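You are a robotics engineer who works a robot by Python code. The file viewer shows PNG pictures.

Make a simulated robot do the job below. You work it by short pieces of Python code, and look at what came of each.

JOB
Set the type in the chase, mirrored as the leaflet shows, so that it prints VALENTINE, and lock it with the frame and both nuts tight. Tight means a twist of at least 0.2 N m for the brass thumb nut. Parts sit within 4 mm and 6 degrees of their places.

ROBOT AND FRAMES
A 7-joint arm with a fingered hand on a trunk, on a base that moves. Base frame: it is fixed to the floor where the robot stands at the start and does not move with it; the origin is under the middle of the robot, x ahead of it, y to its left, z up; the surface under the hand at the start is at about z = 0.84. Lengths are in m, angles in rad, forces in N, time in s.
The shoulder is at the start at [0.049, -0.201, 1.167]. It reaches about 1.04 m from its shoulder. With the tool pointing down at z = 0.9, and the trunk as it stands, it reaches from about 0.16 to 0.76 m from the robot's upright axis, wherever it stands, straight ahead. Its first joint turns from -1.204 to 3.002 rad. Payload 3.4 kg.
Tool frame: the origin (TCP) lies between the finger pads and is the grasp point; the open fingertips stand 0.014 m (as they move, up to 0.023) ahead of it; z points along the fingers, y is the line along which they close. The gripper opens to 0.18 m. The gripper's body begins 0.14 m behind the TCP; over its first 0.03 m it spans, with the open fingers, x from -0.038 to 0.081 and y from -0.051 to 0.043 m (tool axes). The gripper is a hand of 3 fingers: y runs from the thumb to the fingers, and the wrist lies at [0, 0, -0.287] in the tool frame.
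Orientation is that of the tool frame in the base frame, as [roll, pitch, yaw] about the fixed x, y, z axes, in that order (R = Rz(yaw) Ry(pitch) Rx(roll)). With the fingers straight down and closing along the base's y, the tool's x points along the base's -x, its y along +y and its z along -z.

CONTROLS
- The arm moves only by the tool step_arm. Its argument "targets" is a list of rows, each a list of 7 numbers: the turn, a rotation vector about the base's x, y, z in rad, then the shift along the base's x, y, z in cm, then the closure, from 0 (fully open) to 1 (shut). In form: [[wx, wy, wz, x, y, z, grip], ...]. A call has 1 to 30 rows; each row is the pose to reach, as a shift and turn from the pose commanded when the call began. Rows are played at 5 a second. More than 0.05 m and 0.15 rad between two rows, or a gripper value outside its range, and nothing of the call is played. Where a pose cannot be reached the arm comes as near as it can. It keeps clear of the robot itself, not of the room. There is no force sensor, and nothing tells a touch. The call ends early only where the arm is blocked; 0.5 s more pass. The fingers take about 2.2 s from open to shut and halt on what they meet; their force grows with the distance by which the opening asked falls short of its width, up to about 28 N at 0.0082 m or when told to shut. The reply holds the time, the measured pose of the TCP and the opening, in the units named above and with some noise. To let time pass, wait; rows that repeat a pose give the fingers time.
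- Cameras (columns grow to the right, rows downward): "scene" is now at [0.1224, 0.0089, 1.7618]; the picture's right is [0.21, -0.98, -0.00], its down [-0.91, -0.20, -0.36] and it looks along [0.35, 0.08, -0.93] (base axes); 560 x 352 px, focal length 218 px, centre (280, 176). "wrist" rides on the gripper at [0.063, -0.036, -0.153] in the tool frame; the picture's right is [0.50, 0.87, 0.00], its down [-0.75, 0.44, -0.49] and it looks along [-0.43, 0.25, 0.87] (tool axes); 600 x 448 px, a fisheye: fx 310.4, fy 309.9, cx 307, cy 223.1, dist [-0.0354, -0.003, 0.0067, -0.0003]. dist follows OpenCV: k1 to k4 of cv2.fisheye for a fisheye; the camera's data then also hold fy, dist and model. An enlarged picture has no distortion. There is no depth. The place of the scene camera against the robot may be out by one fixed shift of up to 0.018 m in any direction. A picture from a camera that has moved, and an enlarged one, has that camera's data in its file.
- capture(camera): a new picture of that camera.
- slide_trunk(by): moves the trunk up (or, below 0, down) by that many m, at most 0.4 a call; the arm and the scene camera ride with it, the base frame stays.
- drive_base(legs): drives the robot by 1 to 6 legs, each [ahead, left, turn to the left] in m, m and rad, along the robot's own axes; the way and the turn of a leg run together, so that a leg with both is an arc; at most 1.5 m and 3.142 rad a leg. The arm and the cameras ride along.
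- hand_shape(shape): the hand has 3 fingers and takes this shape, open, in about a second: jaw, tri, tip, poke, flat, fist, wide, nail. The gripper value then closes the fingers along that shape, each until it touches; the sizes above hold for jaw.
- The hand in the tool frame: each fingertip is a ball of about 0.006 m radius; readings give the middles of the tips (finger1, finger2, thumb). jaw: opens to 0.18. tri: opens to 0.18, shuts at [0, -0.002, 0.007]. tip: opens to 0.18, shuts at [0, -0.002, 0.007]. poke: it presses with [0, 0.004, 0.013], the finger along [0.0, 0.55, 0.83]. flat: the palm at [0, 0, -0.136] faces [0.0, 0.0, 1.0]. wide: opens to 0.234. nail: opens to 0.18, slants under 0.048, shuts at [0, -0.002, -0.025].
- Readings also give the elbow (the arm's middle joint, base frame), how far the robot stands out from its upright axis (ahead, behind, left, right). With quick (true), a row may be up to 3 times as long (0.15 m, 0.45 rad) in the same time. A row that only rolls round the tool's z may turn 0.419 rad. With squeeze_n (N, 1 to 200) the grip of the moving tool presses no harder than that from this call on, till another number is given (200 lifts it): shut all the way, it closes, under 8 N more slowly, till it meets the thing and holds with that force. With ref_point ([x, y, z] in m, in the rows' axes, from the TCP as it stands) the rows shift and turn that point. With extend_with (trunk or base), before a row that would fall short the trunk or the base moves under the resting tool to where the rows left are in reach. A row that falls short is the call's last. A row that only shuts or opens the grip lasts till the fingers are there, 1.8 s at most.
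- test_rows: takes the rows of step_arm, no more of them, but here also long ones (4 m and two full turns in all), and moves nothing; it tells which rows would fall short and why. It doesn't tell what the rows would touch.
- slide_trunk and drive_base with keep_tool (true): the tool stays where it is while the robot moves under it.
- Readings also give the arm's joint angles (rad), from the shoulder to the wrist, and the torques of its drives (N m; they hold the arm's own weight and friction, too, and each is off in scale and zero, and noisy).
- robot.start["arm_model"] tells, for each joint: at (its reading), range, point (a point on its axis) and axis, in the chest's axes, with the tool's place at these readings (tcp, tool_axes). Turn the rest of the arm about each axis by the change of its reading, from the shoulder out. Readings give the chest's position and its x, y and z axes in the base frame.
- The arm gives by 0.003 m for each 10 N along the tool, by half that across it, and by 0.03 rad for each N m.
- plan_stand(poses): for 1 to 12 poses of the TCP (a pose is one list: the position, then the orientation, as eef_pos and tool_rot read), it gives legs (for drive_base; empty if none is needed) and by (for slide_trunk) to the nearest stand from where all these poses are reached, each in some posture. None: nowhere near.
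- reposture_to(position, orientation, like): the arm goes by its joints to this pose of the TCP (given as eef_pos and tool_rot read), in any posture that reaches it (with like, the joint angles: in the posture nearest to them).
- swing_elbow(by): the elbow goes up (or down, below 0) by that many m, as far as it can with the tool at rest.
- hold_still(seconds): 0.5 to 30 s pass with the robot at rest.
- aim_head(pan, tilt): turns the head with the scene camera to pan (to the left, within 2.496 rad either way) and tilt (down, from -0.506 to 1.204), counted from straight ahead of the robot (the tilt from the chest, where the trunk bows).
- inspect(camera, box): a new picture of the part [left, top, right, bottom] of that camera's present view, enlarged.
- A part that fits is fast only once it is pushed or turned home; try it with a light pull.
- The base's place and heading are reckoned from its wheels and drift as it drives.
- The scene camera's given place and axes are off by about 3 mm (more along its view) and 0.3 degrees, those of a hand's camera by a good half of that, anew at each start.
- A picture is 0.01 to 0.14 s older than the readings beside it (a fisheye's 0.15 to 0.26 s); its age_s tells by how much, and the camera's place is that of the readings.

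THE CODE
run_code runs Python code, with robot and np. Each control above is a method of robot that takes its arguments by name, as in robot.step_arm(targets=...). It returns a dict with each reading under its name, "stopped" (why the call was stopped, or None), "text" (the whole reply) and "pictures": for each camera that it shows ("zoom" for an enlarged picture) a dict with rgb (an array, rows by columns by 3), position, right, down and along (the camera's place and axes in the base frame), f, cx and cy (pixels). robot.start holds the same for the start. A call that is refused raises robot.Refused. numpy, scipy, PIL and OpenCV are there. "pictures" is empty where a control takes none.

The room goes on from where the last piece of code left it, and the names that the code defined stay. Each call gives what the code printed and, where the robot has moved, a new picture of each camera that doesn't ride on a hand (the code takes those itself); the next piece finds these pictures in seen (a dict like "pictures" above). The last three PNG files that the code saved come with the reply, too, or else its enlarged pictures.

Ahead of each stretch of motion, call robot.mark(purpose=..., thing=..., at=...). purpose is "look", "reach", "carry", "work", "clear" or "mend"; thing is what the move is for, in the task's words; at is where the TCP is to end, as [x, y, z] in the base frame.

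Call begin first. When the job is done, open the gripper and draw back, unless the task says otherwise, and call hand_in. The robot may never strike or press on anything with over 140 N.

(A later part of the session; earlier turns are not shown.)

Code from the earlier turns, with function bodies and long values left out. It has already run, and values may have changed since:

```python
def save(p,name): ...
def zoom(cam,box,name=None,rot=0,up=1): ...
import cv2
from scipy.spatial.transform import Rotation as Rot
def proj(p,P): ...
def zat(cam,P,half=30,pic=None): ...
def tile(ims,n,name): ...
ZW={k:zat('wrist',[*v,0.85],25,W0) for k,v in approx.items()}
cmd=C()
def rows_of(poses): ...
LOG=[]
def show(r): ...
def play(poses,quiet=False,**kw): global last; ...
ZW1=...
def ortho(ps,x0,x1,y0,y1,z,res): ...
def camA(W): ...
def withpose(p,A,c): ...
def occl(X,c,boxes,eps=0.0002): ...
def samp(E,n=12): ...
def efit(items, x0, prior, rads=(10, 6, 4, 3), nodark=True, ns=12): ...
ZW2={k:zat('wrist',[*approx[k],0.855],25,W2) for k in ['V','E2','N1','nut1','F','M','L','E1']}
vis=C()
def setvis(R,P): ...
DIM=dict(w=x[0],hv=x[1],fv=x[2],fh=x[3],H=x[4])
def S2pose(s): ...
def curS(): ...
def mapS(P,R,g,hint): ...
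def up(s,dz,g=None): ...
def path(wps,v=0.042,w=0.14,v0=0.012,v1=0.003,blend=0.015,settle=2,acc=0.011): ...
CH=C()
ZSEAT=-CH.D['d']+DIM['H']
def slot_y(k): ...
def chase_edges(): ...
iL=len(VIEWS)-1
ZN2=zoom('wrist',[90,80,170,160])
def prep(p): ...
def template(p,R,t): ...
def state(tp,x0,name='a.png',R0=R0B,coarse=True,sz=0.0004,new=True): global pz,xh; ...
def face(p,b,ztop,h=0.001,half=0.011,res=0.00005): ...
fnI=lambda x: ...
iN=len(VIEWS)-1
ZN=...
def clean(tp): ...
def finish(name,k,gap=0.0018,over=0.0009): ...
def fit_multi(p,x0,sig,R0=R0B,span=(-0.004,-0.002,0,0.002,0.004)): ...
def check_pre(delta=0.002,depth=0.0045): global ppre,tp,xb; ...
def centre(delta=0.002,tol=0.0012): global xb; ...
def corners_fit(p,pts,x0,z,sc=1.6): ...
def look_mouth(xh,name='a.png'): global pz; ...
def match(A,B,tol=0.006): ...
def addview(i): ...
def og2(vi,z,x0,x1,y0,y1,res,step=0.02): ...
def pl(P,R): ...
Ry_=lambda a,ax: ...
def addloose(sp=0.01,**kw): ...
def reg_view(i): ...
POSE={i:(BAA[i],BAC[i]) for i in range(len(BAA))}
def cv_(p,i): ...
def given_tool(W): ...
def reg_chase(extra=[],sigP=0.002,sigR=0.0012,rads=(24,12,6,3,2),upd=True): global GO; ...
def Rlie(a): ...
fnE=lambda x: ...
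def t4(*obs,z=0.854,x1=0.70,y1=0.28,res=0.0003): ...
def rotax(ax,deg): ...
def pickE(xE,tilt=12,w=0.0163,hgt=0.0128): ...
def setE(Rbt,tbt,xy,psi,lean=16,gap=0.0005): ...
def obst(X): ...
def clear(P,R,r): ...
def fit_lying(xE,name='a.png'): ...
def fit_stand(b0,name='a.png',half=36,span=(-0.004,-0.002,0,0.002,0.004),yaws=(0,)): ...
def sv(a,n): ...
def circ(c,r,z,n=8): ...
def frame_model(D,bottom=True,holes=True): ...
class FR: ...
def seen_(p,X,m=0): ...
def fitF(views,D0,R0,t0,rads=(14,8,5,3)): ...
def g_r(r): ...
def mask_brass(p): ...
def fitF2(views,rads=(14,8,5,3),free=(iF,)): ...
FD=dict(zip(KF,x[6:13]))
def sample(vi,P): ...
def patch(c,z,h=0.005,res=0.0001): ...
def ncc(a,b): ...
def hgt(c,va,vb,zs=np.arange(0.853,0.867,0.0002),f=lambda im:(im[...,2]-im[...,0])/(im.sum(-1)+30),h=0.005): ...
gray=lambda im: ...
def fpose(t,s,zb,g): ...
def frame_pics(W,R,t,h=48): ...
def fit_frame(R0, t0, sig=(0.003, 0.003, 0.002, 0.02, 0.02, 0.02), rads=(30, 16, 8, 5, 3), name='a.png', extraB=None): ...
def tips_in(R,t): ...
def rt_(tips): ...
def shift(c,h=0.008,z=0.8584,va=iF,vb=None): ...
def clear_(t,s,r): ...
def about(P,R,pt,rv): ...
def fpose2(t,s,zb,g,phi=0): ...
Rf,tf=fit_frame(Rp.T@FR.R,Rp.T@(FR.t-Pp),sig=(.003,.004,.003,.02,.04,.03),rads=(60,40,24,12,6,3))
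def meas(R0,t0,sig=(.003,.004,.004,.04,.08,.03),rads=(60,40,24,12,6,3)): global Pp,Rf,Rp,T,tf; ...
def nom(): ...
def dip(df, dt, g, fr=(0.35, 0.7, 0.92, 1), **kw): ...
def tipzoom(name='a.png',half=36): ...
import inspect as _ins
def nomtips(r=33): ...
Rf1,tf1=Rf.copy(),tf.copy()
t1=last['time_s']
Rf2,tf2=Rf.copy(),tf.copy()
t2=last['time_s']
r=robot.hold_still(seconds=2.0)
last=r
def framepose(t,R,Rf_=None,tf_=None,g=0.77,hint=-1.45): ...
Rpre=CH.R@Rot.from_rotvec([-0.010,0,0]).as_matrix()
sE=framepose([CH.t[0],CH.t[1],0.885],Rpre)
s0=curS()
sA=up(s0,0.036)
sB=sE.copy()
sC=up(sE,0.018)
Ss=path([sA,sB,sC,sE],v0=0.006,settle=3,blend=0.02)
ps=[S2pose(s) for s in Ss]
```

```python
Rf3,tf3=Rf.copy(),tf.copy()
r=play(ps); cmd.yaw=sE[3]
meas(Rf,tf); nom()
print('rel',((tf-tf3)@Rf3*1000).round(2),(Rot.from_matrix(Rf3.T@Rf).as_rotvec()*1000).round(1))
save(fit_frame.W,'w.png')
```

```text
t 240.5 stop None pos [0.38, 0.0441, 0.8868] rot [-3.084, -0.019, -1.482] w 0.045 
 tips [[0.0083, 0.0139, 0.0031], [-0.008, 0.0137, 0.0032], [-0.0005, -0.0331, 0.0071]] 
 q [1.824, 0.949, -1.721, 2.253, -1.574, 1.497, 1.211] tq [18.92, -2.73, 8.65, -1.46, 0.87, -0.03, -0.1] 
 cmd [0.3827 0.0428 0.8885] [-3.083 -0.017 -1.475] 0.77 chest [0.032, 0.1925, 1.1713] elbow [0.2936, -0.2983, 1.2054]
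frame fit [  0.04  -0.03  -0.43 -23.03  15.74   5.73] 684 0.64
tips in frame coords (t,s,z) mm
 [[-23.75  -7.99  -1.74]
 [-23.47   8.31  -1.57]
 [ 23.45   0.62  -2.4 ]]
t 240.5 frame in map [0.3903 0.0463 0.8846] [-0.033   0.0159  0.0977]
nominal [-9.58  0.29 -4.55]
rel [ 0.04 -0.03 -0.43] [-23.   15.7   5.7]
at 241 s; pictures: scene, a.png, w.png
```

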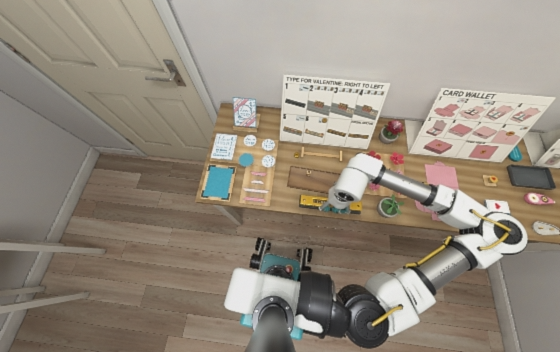

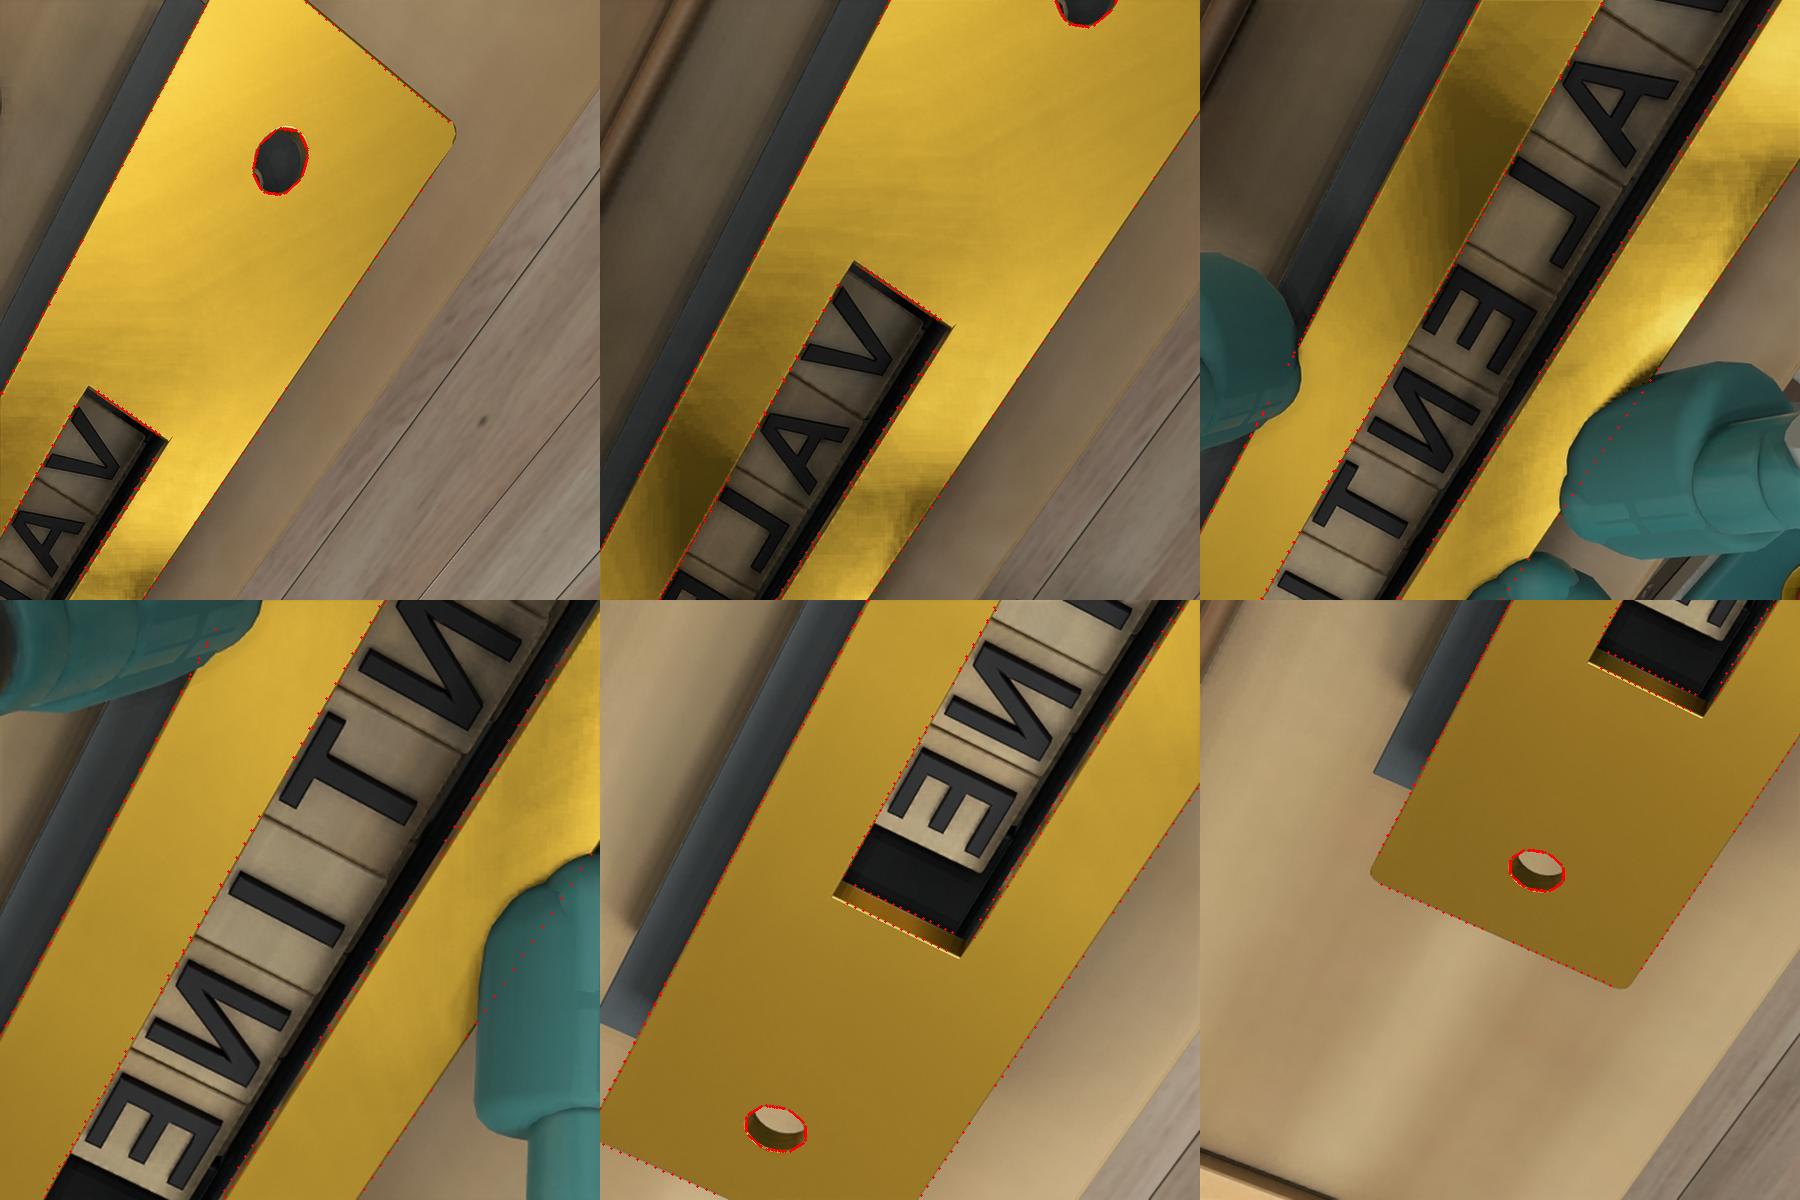

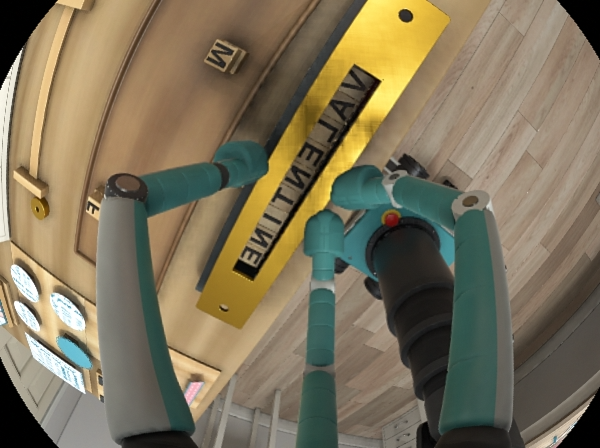

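```python
print(DIM)
def heads_edges(ys=None,hx=0.00745):
    A=lambda *a:np.array(a,float); E=[]
    for k in range(9):
        y=slot_y(k)
        E.append((A(-hx,y-.008,ZSEAT),A(-hx,y+.008,ZSEAT))); E.append((A(hx,y-.008,ZSEAT),A(hx,y+.008,ZSEAT)))
    for y in (slot_y(0)-.008,slot_y(8)+.008): E.append((A(-hx,y,ZSEAT),A(hx,y,ZSEAT)))
    return E
def maskfr(p,Rf_,tf_,dil=5):
    # mask what the held frame covers (geometric) and the teal hand
    prep(p); h,w=p['rgb'].shape[:2]; m=np.zeros((h,w),np.uint8)
    for lo,hi in frame_model(FD)[1]:
        ys=np.linspace(lo[1],hi[1],9)
        for y0,y1 in zip(ys[:-1],ys[1:]):
            C_=np.array([[x,y,z] for x in (lo[0],hi[0]) for y in (y0,y1) for z in (lo[2],hi[2])])@Rf_.T+tf_
            if (((C_-p['position'])@p['along'])>0.02).all():
                cv2.fillConvexPoly(m,cv2.convexHull(np.clip(proj(p,C_),-3000,3000).round().astype(np.int32)),1)
    hsv=cv2.cvtColor(np.asarray(p['rgb']).astype(np.uint8),cv2.COLOR_RGB2HSV)
    t=((hsv[...,0]>75)&(hsv[...,0]<96)&(hsv[...,1]>95)).astype(np.uint8)
    p['teal']=(cv2.dilate(m,np.ones((dil,dil)))>0)|(cv2.dilate(t,np.ones((9,9)))>0); return p
def reg_under(rads=(16,10,6,3,2),sigP=0.002,sigR=0.0015,name='a.png'):
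    W=fit_frame.W; R0,P0=given_tool(W)
    qs=[maskfr({k:v for k,v in p.items() if k not in('gx','gy','teal','dark')},Rf,tf) for p in fit_frame.ps]
    E,B=chase_edges(); E=E+heads_edges()
    def tp_(x): return Rot.from_rotvec(x[3:]).as_matrix()@R0,P0+x[:3]
    def fn(x):
        R,P=tp_(x); return E,B+[([-.0074,slot_y(0)-.008,-0.01],[.0074,slot_y(8)+.008,ZSEAT])],R.T@CH.R,R.T@(CH.t-P)
    x=efit([(q_,fn) for q_ in qs],np.zeros(6),lambda x:np.r_[x[:3]/sigP,x[3:5]/sigR,x[5]/0.004],rads=rads,nodark=False,ns=12)
    print('reg: shift mm',(x[:3]*1000).round(2),'mrad',(x[3:]*1000).round(1),efit.n,round(efit.rms,2))
    ims=[]
    for q_ in qs:
        im=np.array(q_['rgb']).astype(np.uint8); E_,B_,R_,t_=fn(x); X,T_=samp(E_,12); ok=~occl(X,R_.T@(q_['position']-t_),B_)
        for u,v in proj(q_,X[ok]@R_.T+t_):
            if 0<=u<599 and 0<=v<599 and not q_['teal'][int(v),int(u)]: cv2.circle(im,(int(round(u)),int(round(v))),1,(255,0,0),-1)
        ims.append(im)
    tile(ims,3,name); setvis(*tp_(x)); return tp_(x)
def frame_in_chase():
    t=CH.R.T@(vis.P+vis.R@tf-CH.t); R=CH.R.T@vis.R@Rf
    print('frame in chase mm',(t*1000).round(2),'mrad',(Rot.from_matrix(R).as_rotvec()*1000).round(1),'holes',[((t+R@[0,s*FD['hs']/2,-FD['th']])*1000).round(2).tolist() for s in (1,-1)]); return R,t
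reg_under(); frame_in_chase()
print([ (CH.R.T@(np.array([*s,0.871])-CH.t)*1000).round(2) for s in [(0.3799,0.1567),(0.4003,-0.0641)]])
```

```text
{'w': np.float64(0.015728937210441014), 'hv': np.float64(0.01487966402270763), 'fv': np.float64(0.019867984832948396), 'fh': np.float64(0.010239588794154807), 'H': np.float64(0.021876649186418788)}
reg: shift mm [ 1.24  0.45 -0.4 ] mrad [ 3.2 -0.6  6.6] 325 0.71
vis [0.3801 0.0461 0.8871] [-3.0849 -0.0145 -1.4774] cmd-vis mm [ 2.66 -3.32  1.43] mrad [-2.2 -2.   2.2]
frame in chase mm [-0.16  0.51 25.28] mrad [-29.7  11.4   5.4] holes [[-0.82, 111.18, 18.72], [0.42, -110.36, 25.3]]
[array([ -0.18, 110.85,  11.7 ]), array([  -0.21, -110.89,   11.7 ])]
at 241 s; pictures: a.png
```

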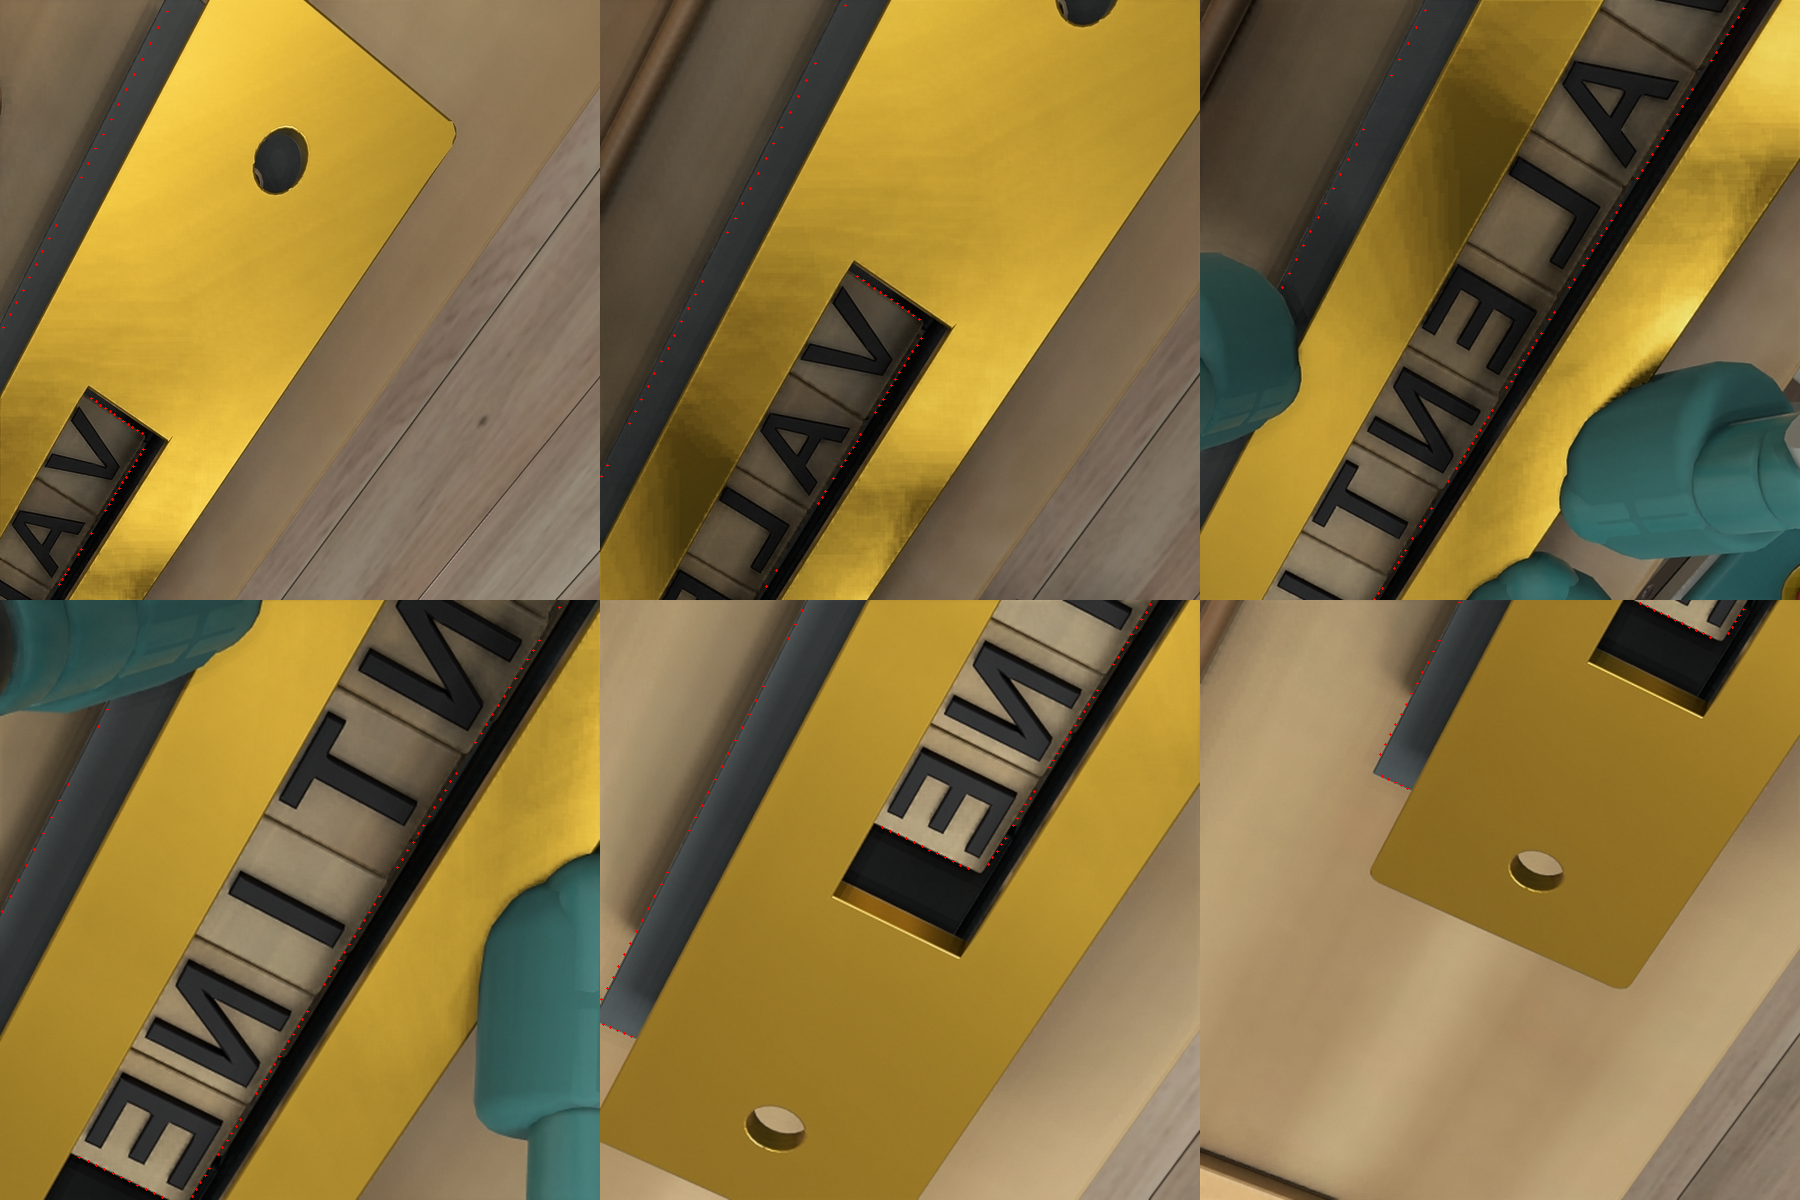

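```python
def rect(ps,z,x0,x1,y0,y1,res=0.0001):
    # straightened picture in chase coords; columns: y decreasing, rows: x decreasing
    qs=[withpose(p,CH.R.T@vis.R@camA(p),CH.R.T@(vis.P+vis.R@p['position']-CH.t)) for p in ps]
    return ortho(qs,x0,x1,y0,y1,z,res)
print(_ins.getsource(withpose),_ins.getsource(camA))
def lines(im,x1,y1,res,xs=(),ys=(),col=(255,0,0)):
    im=im.copy()
    for x in xs: im[int(round((x1-x)/res-.5)),::6]=col
    for y in ys: im[::6,int(round((y1-y)/res-.5))]=col
    return im
res=0.00008
a=lines(rect(fit_frame.ps,ZSEAT,-0.014,0.012,-0.078,0.078,res),0.012,0.078,res,xs=(-0.00745,0.00745,0),ys=[slot_y(k)-.008 for k in range(10)])
b=lines(rect(fit_frame.ps,0,-0.016,0.032,-0.14,0.14,0.000144),0.032,0.14,0.000144,xs=(0.0258,-0.01035),ys=[.12955,-.12955,.1108,-.1108])
sv(np.vstack([a[:,:1944],b[:,:1944]]),'a.png')
```

```text
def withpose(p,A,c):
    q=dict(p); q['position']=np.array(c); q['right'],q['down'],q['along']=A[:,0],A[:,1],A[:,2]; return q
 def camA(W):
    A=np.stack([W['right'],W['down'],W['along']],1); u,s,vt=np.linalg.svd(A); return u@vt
at 241 s; pictures: a.png
```

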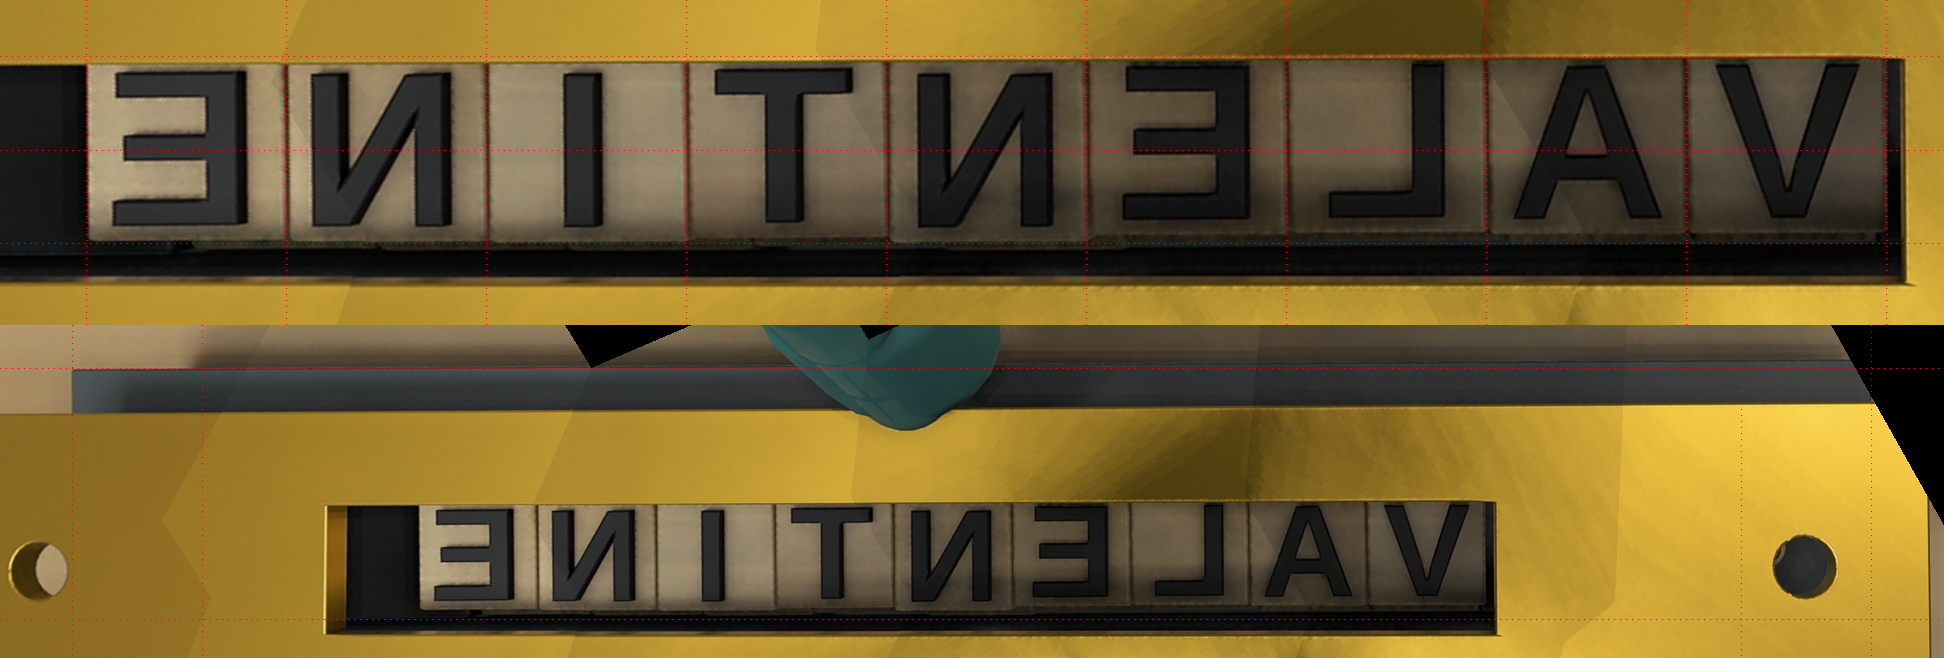

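```python
def reg_under2(Rg,Pg,rads=(4,3,2,2),name='a.png'):
    qs=[maskfr({k:v for k,v in p.items() if k not in('gx','gy','teal','dark')},Rf,tf) for p in fit_frame.ps]
    E,B=chase_edges(); A=lambda *a:np.array(a,float)
    E=[e for e in E if min(e[0][0],e[1][0])>0.005]
    E=E*2+[(A(-.006,slot_y(k)-.008,ZSEAT),A(.006,slot_y(k)-.008,ZSEAT)) for k in (0,9)]*2+[(A(-.00745,slot_y(k)-.007,ZSEAT),A(-.00745,slot_y(k)+.007,ZSEAT)) for k in range(9)]
    def tp_(x): return Rot.from_rotvec(x[3:]).as_matrix()@Rg,Pg+x[:3]
    def fn(x):
        R,P=tp_(x); return E,B,R.T@CH.R,R.T@(CH.t-P)
    x=efit([(q_,fn) for q_ in qs],np.zeros(6),lambda x:np.r_[x[:3]/0.001,x[3:5]/0.0007,x[5]/0.004],rads=rads,nodark=False,ns=12)
    print('reg: shift mm',(x[:3]*1000).round(2),'mrad',(x[3:]*1000).round(1),efit.n,round(efit.rms,2)); setvis(*tp_(x))
def rectview(name='a.png'):
    res=0.00008
    a=lines(rect(fit_frame.ps,ZSEAT,-0.014,0.012,-0.078,0.078,res),0.012,0.078,res,xs=(-0.00745,0.00745,0),ys=[slot_y(k)-.008 for k in range(10)])
    b=lines(rect(fit_frame.ps,0,-0.016,0.032,-0.14,0.14,0.000144),0.032,0.14,0.000144,xs=(0.0258,-0.01035),ys=[.12955,-.12955,.1108,-.1108])
    c=lines(rect(fit_frame.ps,0.0117,-0.012,0.012,-0.14,0.14,0.000144),0.012,0.14,0.000144,xs=(0,),ys=[.1108,-.1108])
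    sv(np.vstack([a[:,:1944],b[:,:1944],c[:,:1944]]),name)
Q=Rot.from_rotvec([0,0,-0.0055]).as_matrix(); Pg=CH.t+Q@(vis.P-CH.t)-CH.R@[0.00043,0,0]; Rg=Q@vis.R
reg_under2(Rg,Pg); frame_in_chase(); rectview()
R0,P0=given_tool(fit_frame.W); GOFF=(vis.R@R0.T,vis.P-P0); print((Rot.from_matrix(GOFF[0]).as_rotvec()*1000).round(1),(GOFF[1]*1000).round(2))
```

```text
reg: shift mm [0.02 0.01 0.2 ] mrad [-1.5 -2.6  0.3] 550 0.7
vis [0.3797 0.0461 0.8873] [-3.0825 -0.0162 -1.4827] cmd-vis mm [ 3.07 -3.34  1.22] mrad [-0.7  0.6  7.4]
frame in chase mm [-0.56  0.52 25.51] mrad [-31.5   9.1   0.2] holes [[-0.62, 111.18, 18.76], [-0.55, -110.35, 25.73]]
[ 1.6 -3.2  1.4] [ 0.84  0.48 -0.19]
at 241 s; pictures: a.png
```

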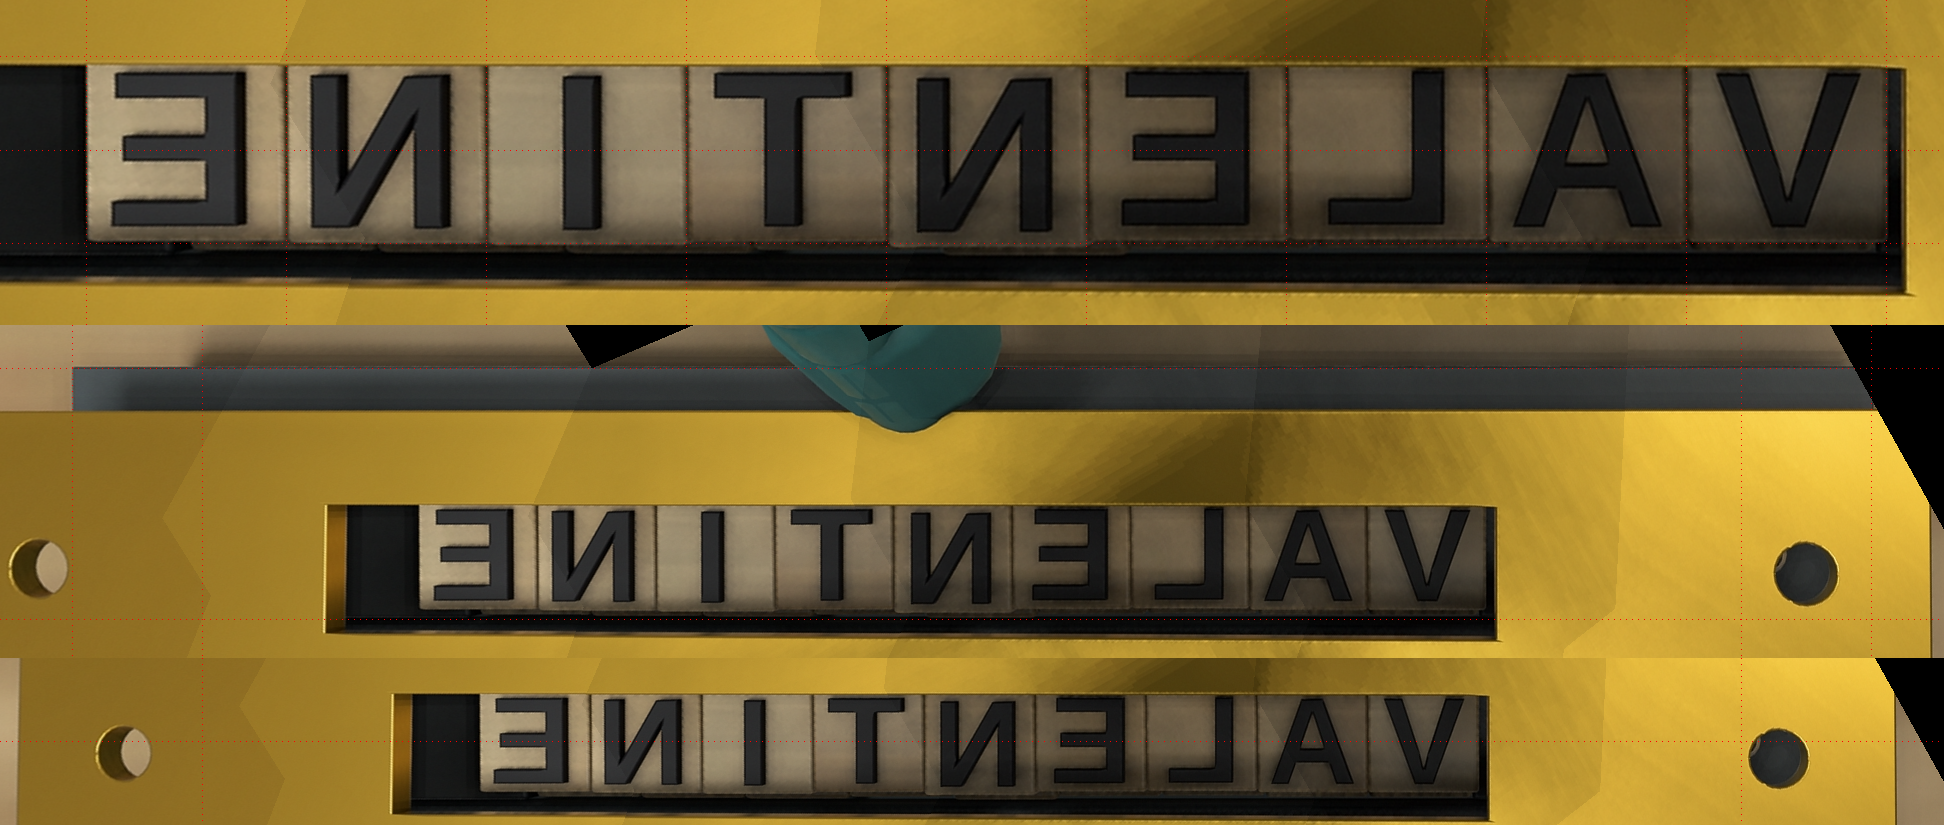

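```python
def remeas():
    meas(Rf,tf,rads=(40,24,12,6,3)); nom()
    R0,P0=given_tool(fit_frame.W); reg_under2(GOFF[0]@R0,P0+GOFF[1],rads=(8,5,3,2,2)); return frame_in_chase()
def fto(x,y,z,rv=(0,0,0)): return framepose(CH.t+CH.R@np.array([x,y,z])/1000,CH.R@Rot.from_rotvec(np.array(rv)/1000).as_matrix())
def lin(s1,fr):
    s0=curS(); return [S2pose(s0+(s1-s0)*f) for f in fr]
s=fto(-0.1,-0.1,18.3,(2,0,0)); print((s-curS()).round(4))
r=play(lin(s,(0.3,0.7,0.95,1,1,1))); cmd.yaw=s[3]
remeas(); rectview()
```

```text
[ 0.0005 -0.0007 -0.0073 -0.0013  0.0341 -0.0057  0.    ]
t 241.8 stop None pos [0.3801, 0.0425, 0.88] rot [-3.074, 0.012, -1.481] w 0.0452 
 tips [[0.0083, 0.0139, 0.0031], [-0.008, 0.0137, 0.0032], [-0.0005, -0.0331, 0.0071]] 
 q [1.82, 0.981, -1.744, 2.262, -1.593, 1.45, 1.19] tq [19.04, -2.88, 8.8, -1.03, 0.93, -0.07, -0.05] 
 cmd [0.3832 0.0421 0.8813] [-3.074  0.017 -1.475] 0.77 chest [0.0316, 0.1911, 1.1723] elbow [0.2844, -0.3043, 1.2026]
frame fit [ 0.05 -0.1   0.03  9.3   1.92 -1.74] 679 0.59
tips in frame coords (t,s,z) mm
 [[-23.78  -7.94  -1.74]
 [-23.53   8.36  -1.73]
 [ 23.41   0.74  -2.39]]
t 241.8 frame in map [0.3903 0.0461 0.8776] [0.0113 0.0019 0.0905]
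nominal [-9.62  0.34 -4.61]
reg: shift mm [ 0.31  0.38 -1.15] mrad [-0.1  0.1  5.1] 304 0.63
vis [0.3831 0.0448 0.8777] [-3.072   0.0143 -1.4771] cmd-vis mm [ 0.18 -2.62  3.54] mrad [2.2 2.4 1.6]
frame in chase mm [ 2.76 -1.13 16.03] mrad [8.3 0.4 4. ] holes [[2.32, 109.71, 13.68], [3.21, -111.92, 11.84]]
at 242 s; pictures: scene, a.png
```

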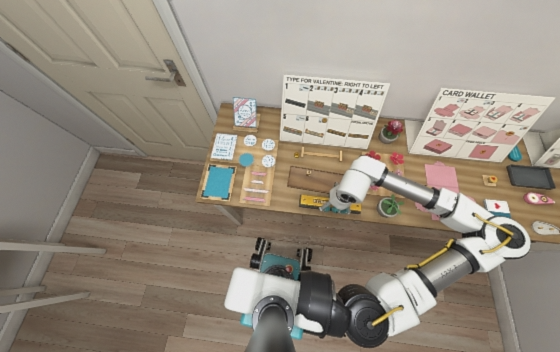

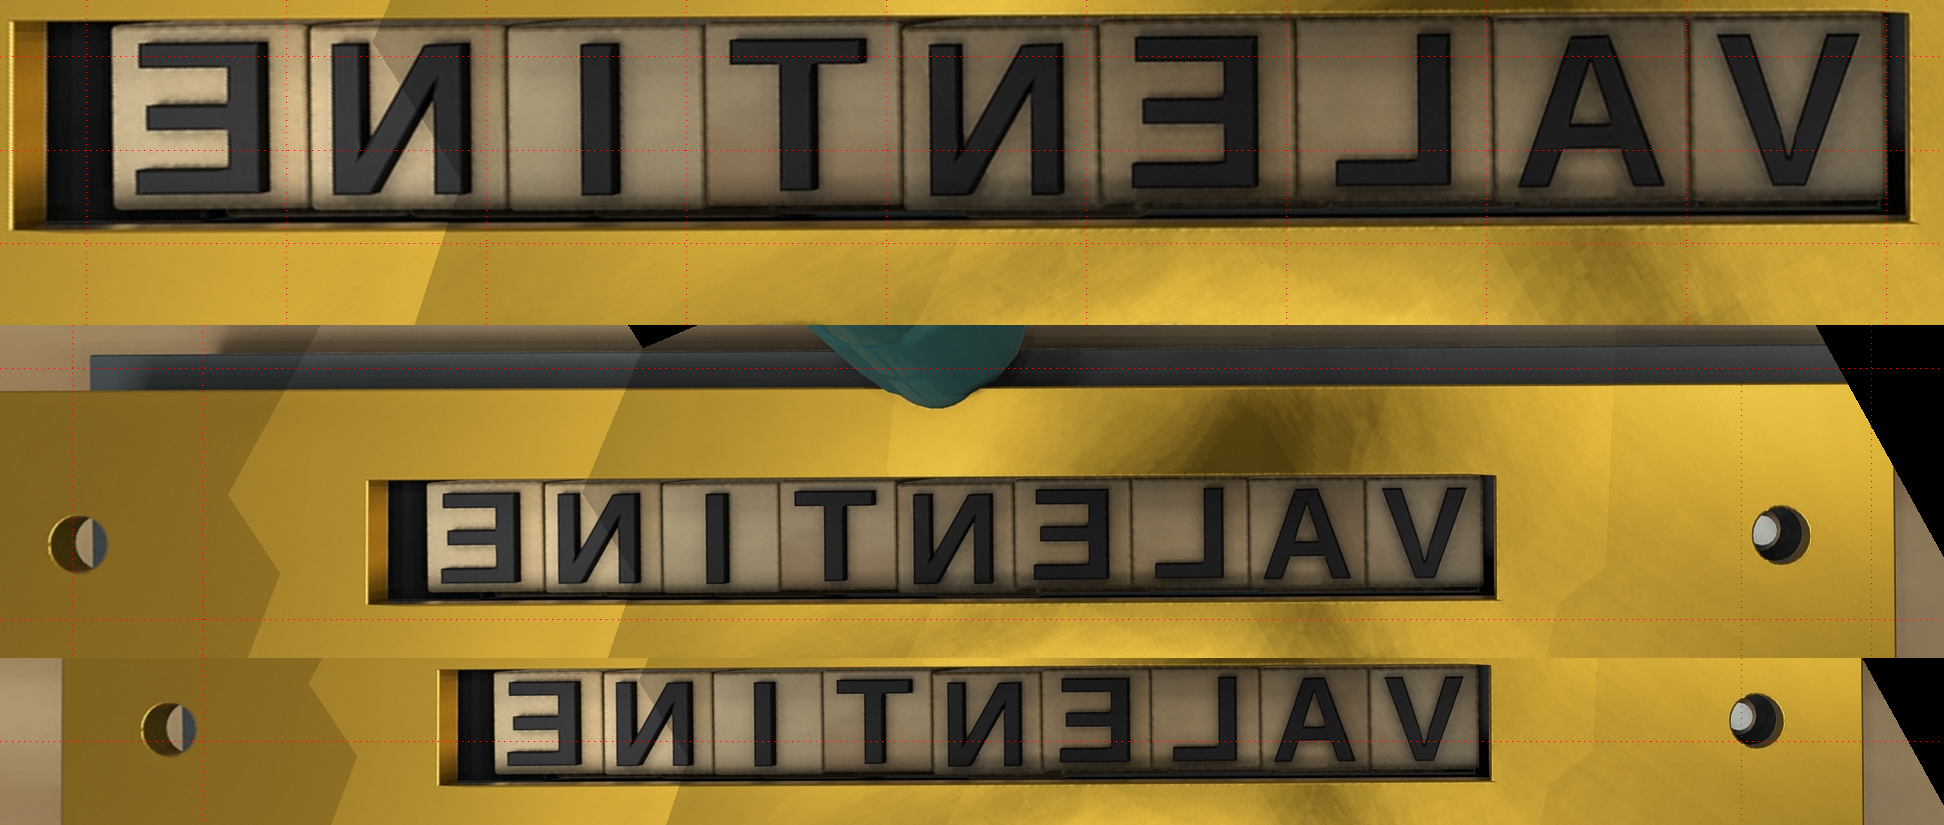

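```python
dP0=np.array([3.07,-3.34,1.22])/1000; dR0=Rot.from_rotvec(np.array([-0.7,0.6,7.4])/1000).as_matrix()
reg_under2(dR0.T@cmd.R,cmd.P-dP0,rads=(12,8,5,3,2,2)); frame_in_chase(); rectview()
```

```text
reg: shift mm [ 0.26 -0.83  0.06] mrad [-3.  -1.5  0.8] 540 0.73
vis [0.3804 0.0447 0.8801] [-3.0724  0.0142 -1.4821] cmd-vis mm [ 2.81 -2.51  1.16] mrad [2.3 2.1 6.6]
frame in chase mm [ 0.13 -1.06 18.41] mrad [ 8.2  0.7 -1. ] holes [[0.23, 109.79, 16.05], [0.01, -111.85, 14.23]]
at 242 s; pictures: a.png
```

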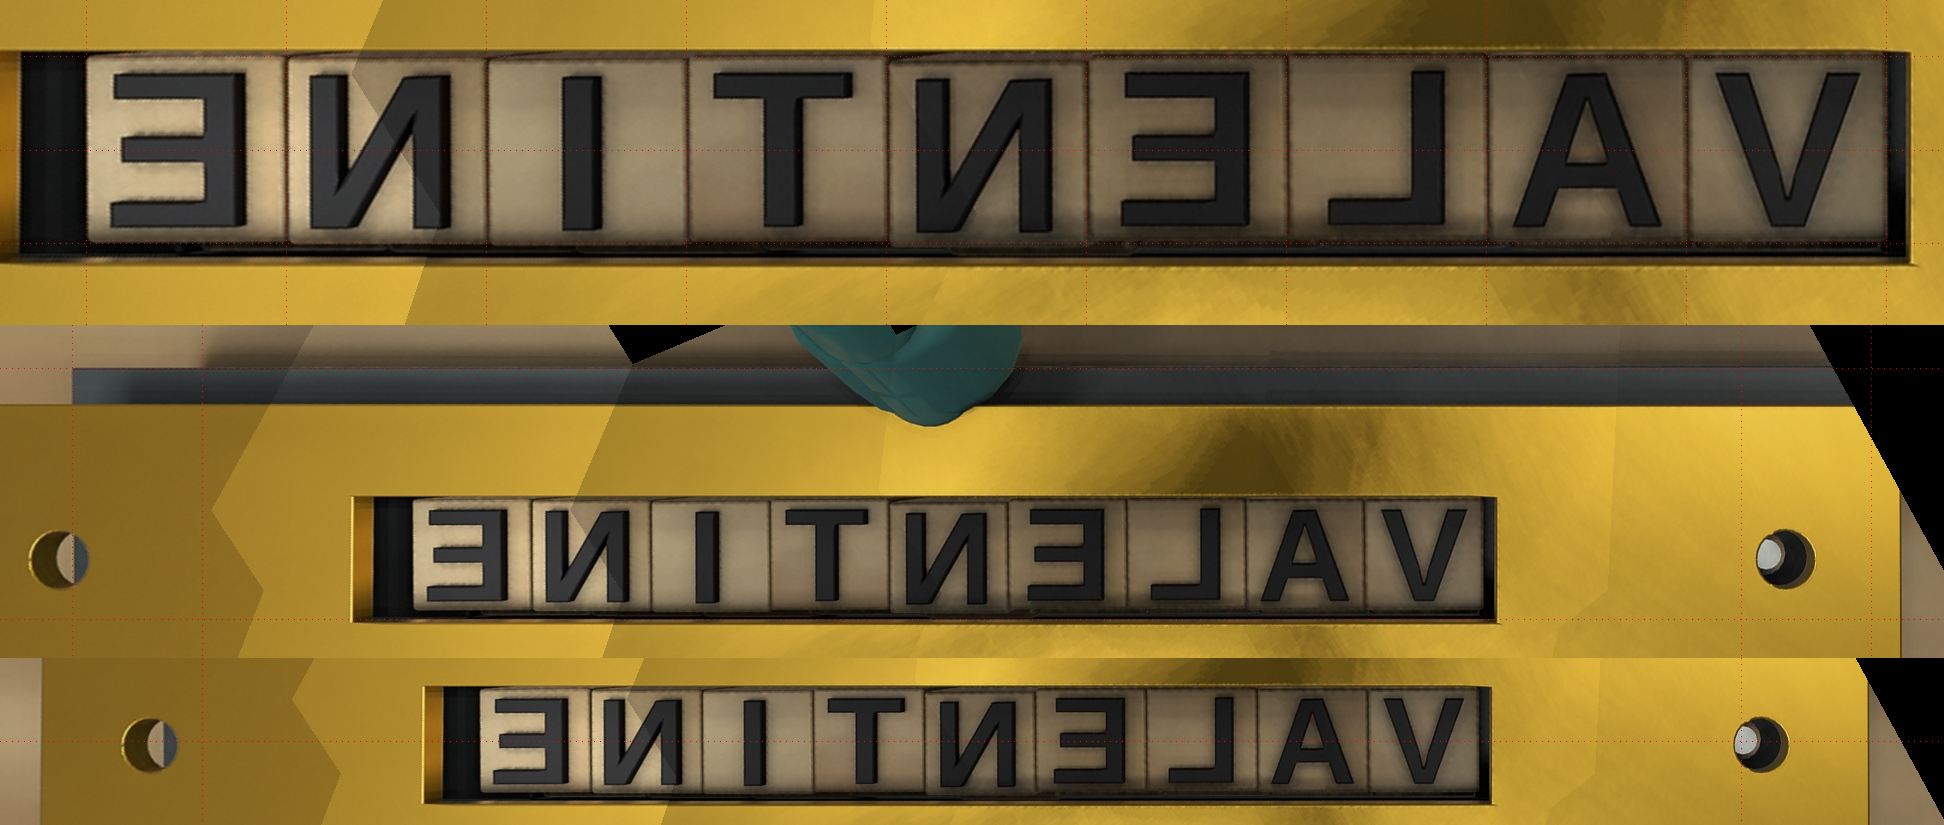

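```python
def remeas():
    dP0,dR0=vis.dP.copy(),vis.dR.copy()
    meas(Rf,tf,rads=(40,24,12,6,3)); nom()
    reg_under2(dR0.T@cmd.R,cmd.P-dP0,rads=(12,8,5,3,2,2)); return frame_in_chase()
s=fto(0.0,-0.2,8.6,(4,0,-0.5)); s0=curS(); print((s-s0).round(4))
ps=[]
for f_,fz in [(0.8,0.12),(1,0.3),(1,0.52),(1,0.76),(1,0.95),(1,1),(1,1)]:
    q=s0+(s-s0)*f_; q[2]=s0[2]+(s[2]-s0[2])*fz; ps.append(S2pose(q))
Rf3,tf3=Rf.copy(),tf.copy()
r=play(ps); cmd.yaw=s[3]
remeas(); rectview()
print('rel',((tf-tf3)@Rf3*1000).round(2),(Rot.from_matrix(Rf3.T@Rf).as_rotvec()*1000).round(1))
save(fit_frame.W,'w.png')
```

```text
[-0.0002  0.0008 -0.0098  0.0006 -0.0041 -0.0011  0.    ]
t 243.3 stop None pos [0.3792, 0.0439, 0.8711] rot [-3.074, 0.012, -1.481] w 0.0452 
 tips [[0.0083, 0.0139, 0.0031], [-0.008, 0.0137, 0.0032], [-0.0005, -0.0331, 0.0071]] 
 q [1.801, 0.977, -1.752, 2.262, -1.616, 1.438, 1.196] tq [18.36, -2.37, 8.53, -0.76, 0.9, -0.05, -0.1] 
 cmd [0.383  0.043  0.8714] [-3.073  0.012 -1.475] 0.77 chest [0.0315, 0.1911, 1.1723] elbow [0.2863, -0.3047, 1.1984]
frame fit [ 0.02  0.06 -0.04 -3.83 10.12  0.11] 666 0.7
tips in frame coords (t,s,z) mm
 [[-23.78  -7.99  -1.97]
 [-23.54   8.31  -1.89]
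 [ 23.41   0.69  -2.11]]
t 243.3 frame in map [0.3903 0.0462 0.8679] [0.0002 0.0101 0.0919]
nominal [-9.6   0.3  -4.66]
reg: shift mm [-0.03  0.69  0.79] mrad [ 0.1 -0.  -2.1] 220 0.57
vis [0.3802 0.0462 0.8711] [-3.0716  0.01   -1.4837] cmd-vis mm [ 2.84 -3.2   0.36] mrad [2.2 2.1 8.8]
frame in chase mm [0.06 0.53 9.35] mrad [ 0.2 10.1 -2.5] holes [[0.31, 111.35, 6.11], [-0.25, -110.29, 6.06]]
rel [ 0.02  0.06 -0.04] [-3.8 10.1  0.1]
at 243 s; pictures: scene, a.png, w.png
```

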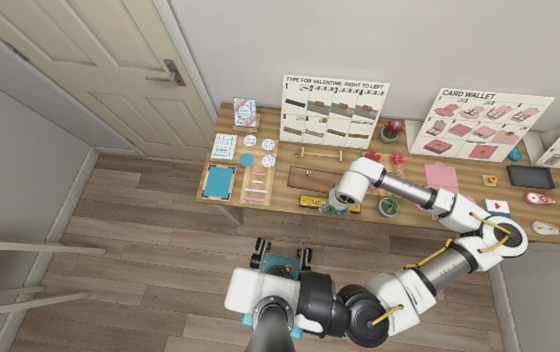

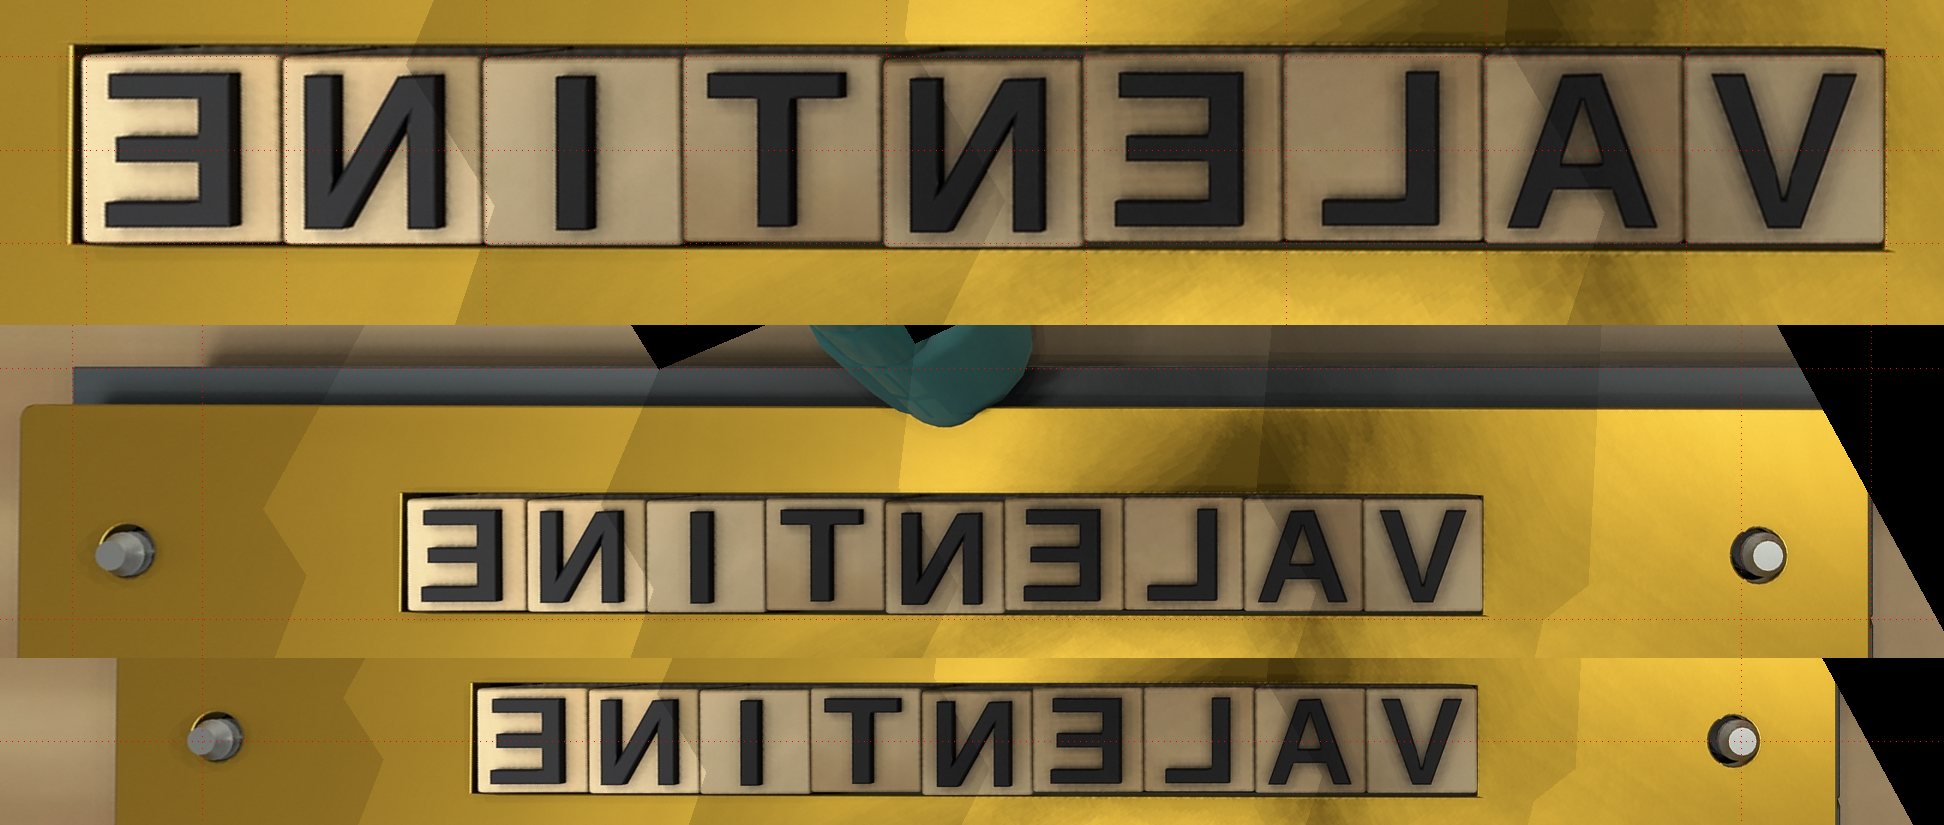

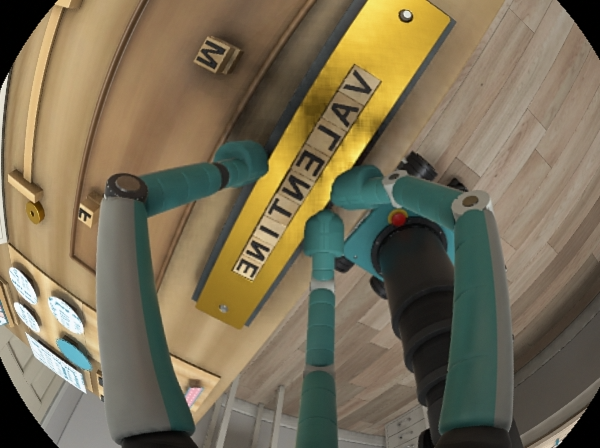

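```python
S=robot.capture(camera='scene')['pictures']['scene']
p=zoom('scene',[278,112,382,152]); a=np.array(p['rgb']).astype(np.uint8)
p1=zoom('scene',[278,120,330,150]); p2=zoom('scene',[326,120,378,150])
tile([cv2.resize(np.array(q['rgb']).astype(np.uint8),None,fx=1.7,fy=1.7,interpolation=cv2.INTER_CUBIC) for q in (p1,p2)],2,'a.png')
n1=zoom('wrist',[0,176,74,250]); n1s=zat('scene',np.array([0.594,0.227,0.848]),half=14); n2s=zat('scene',np.array([0.535,-0.16,0.852]),half=24)
ims=[np.array(q['rgb']).astype(np.uint8) for q in (n1,n1s,n2s,ZN['nut1'],ZN2)]
tile(ims,3,'b.png')
tile([np.array(q['nut1']['rgb']).astype(np.uint8) for q in (ZW,ZW1,ZW2)],3,'c.png')
print(iN,iL,[POSE[i][1].round(3) for i in (0,1,2,iN,iL)])
```

```text
7 5 [array([ 0.382, -0.009,  1.248]), array([0.576, 0.042, 1.171]), array([0.524, 0.032, 1.078]), array([0.618, 0.245, 1.018]), array([ 0.428, -0.192,  1.019])]
at 243 s; pictures: a.png, b.png, c.png
```

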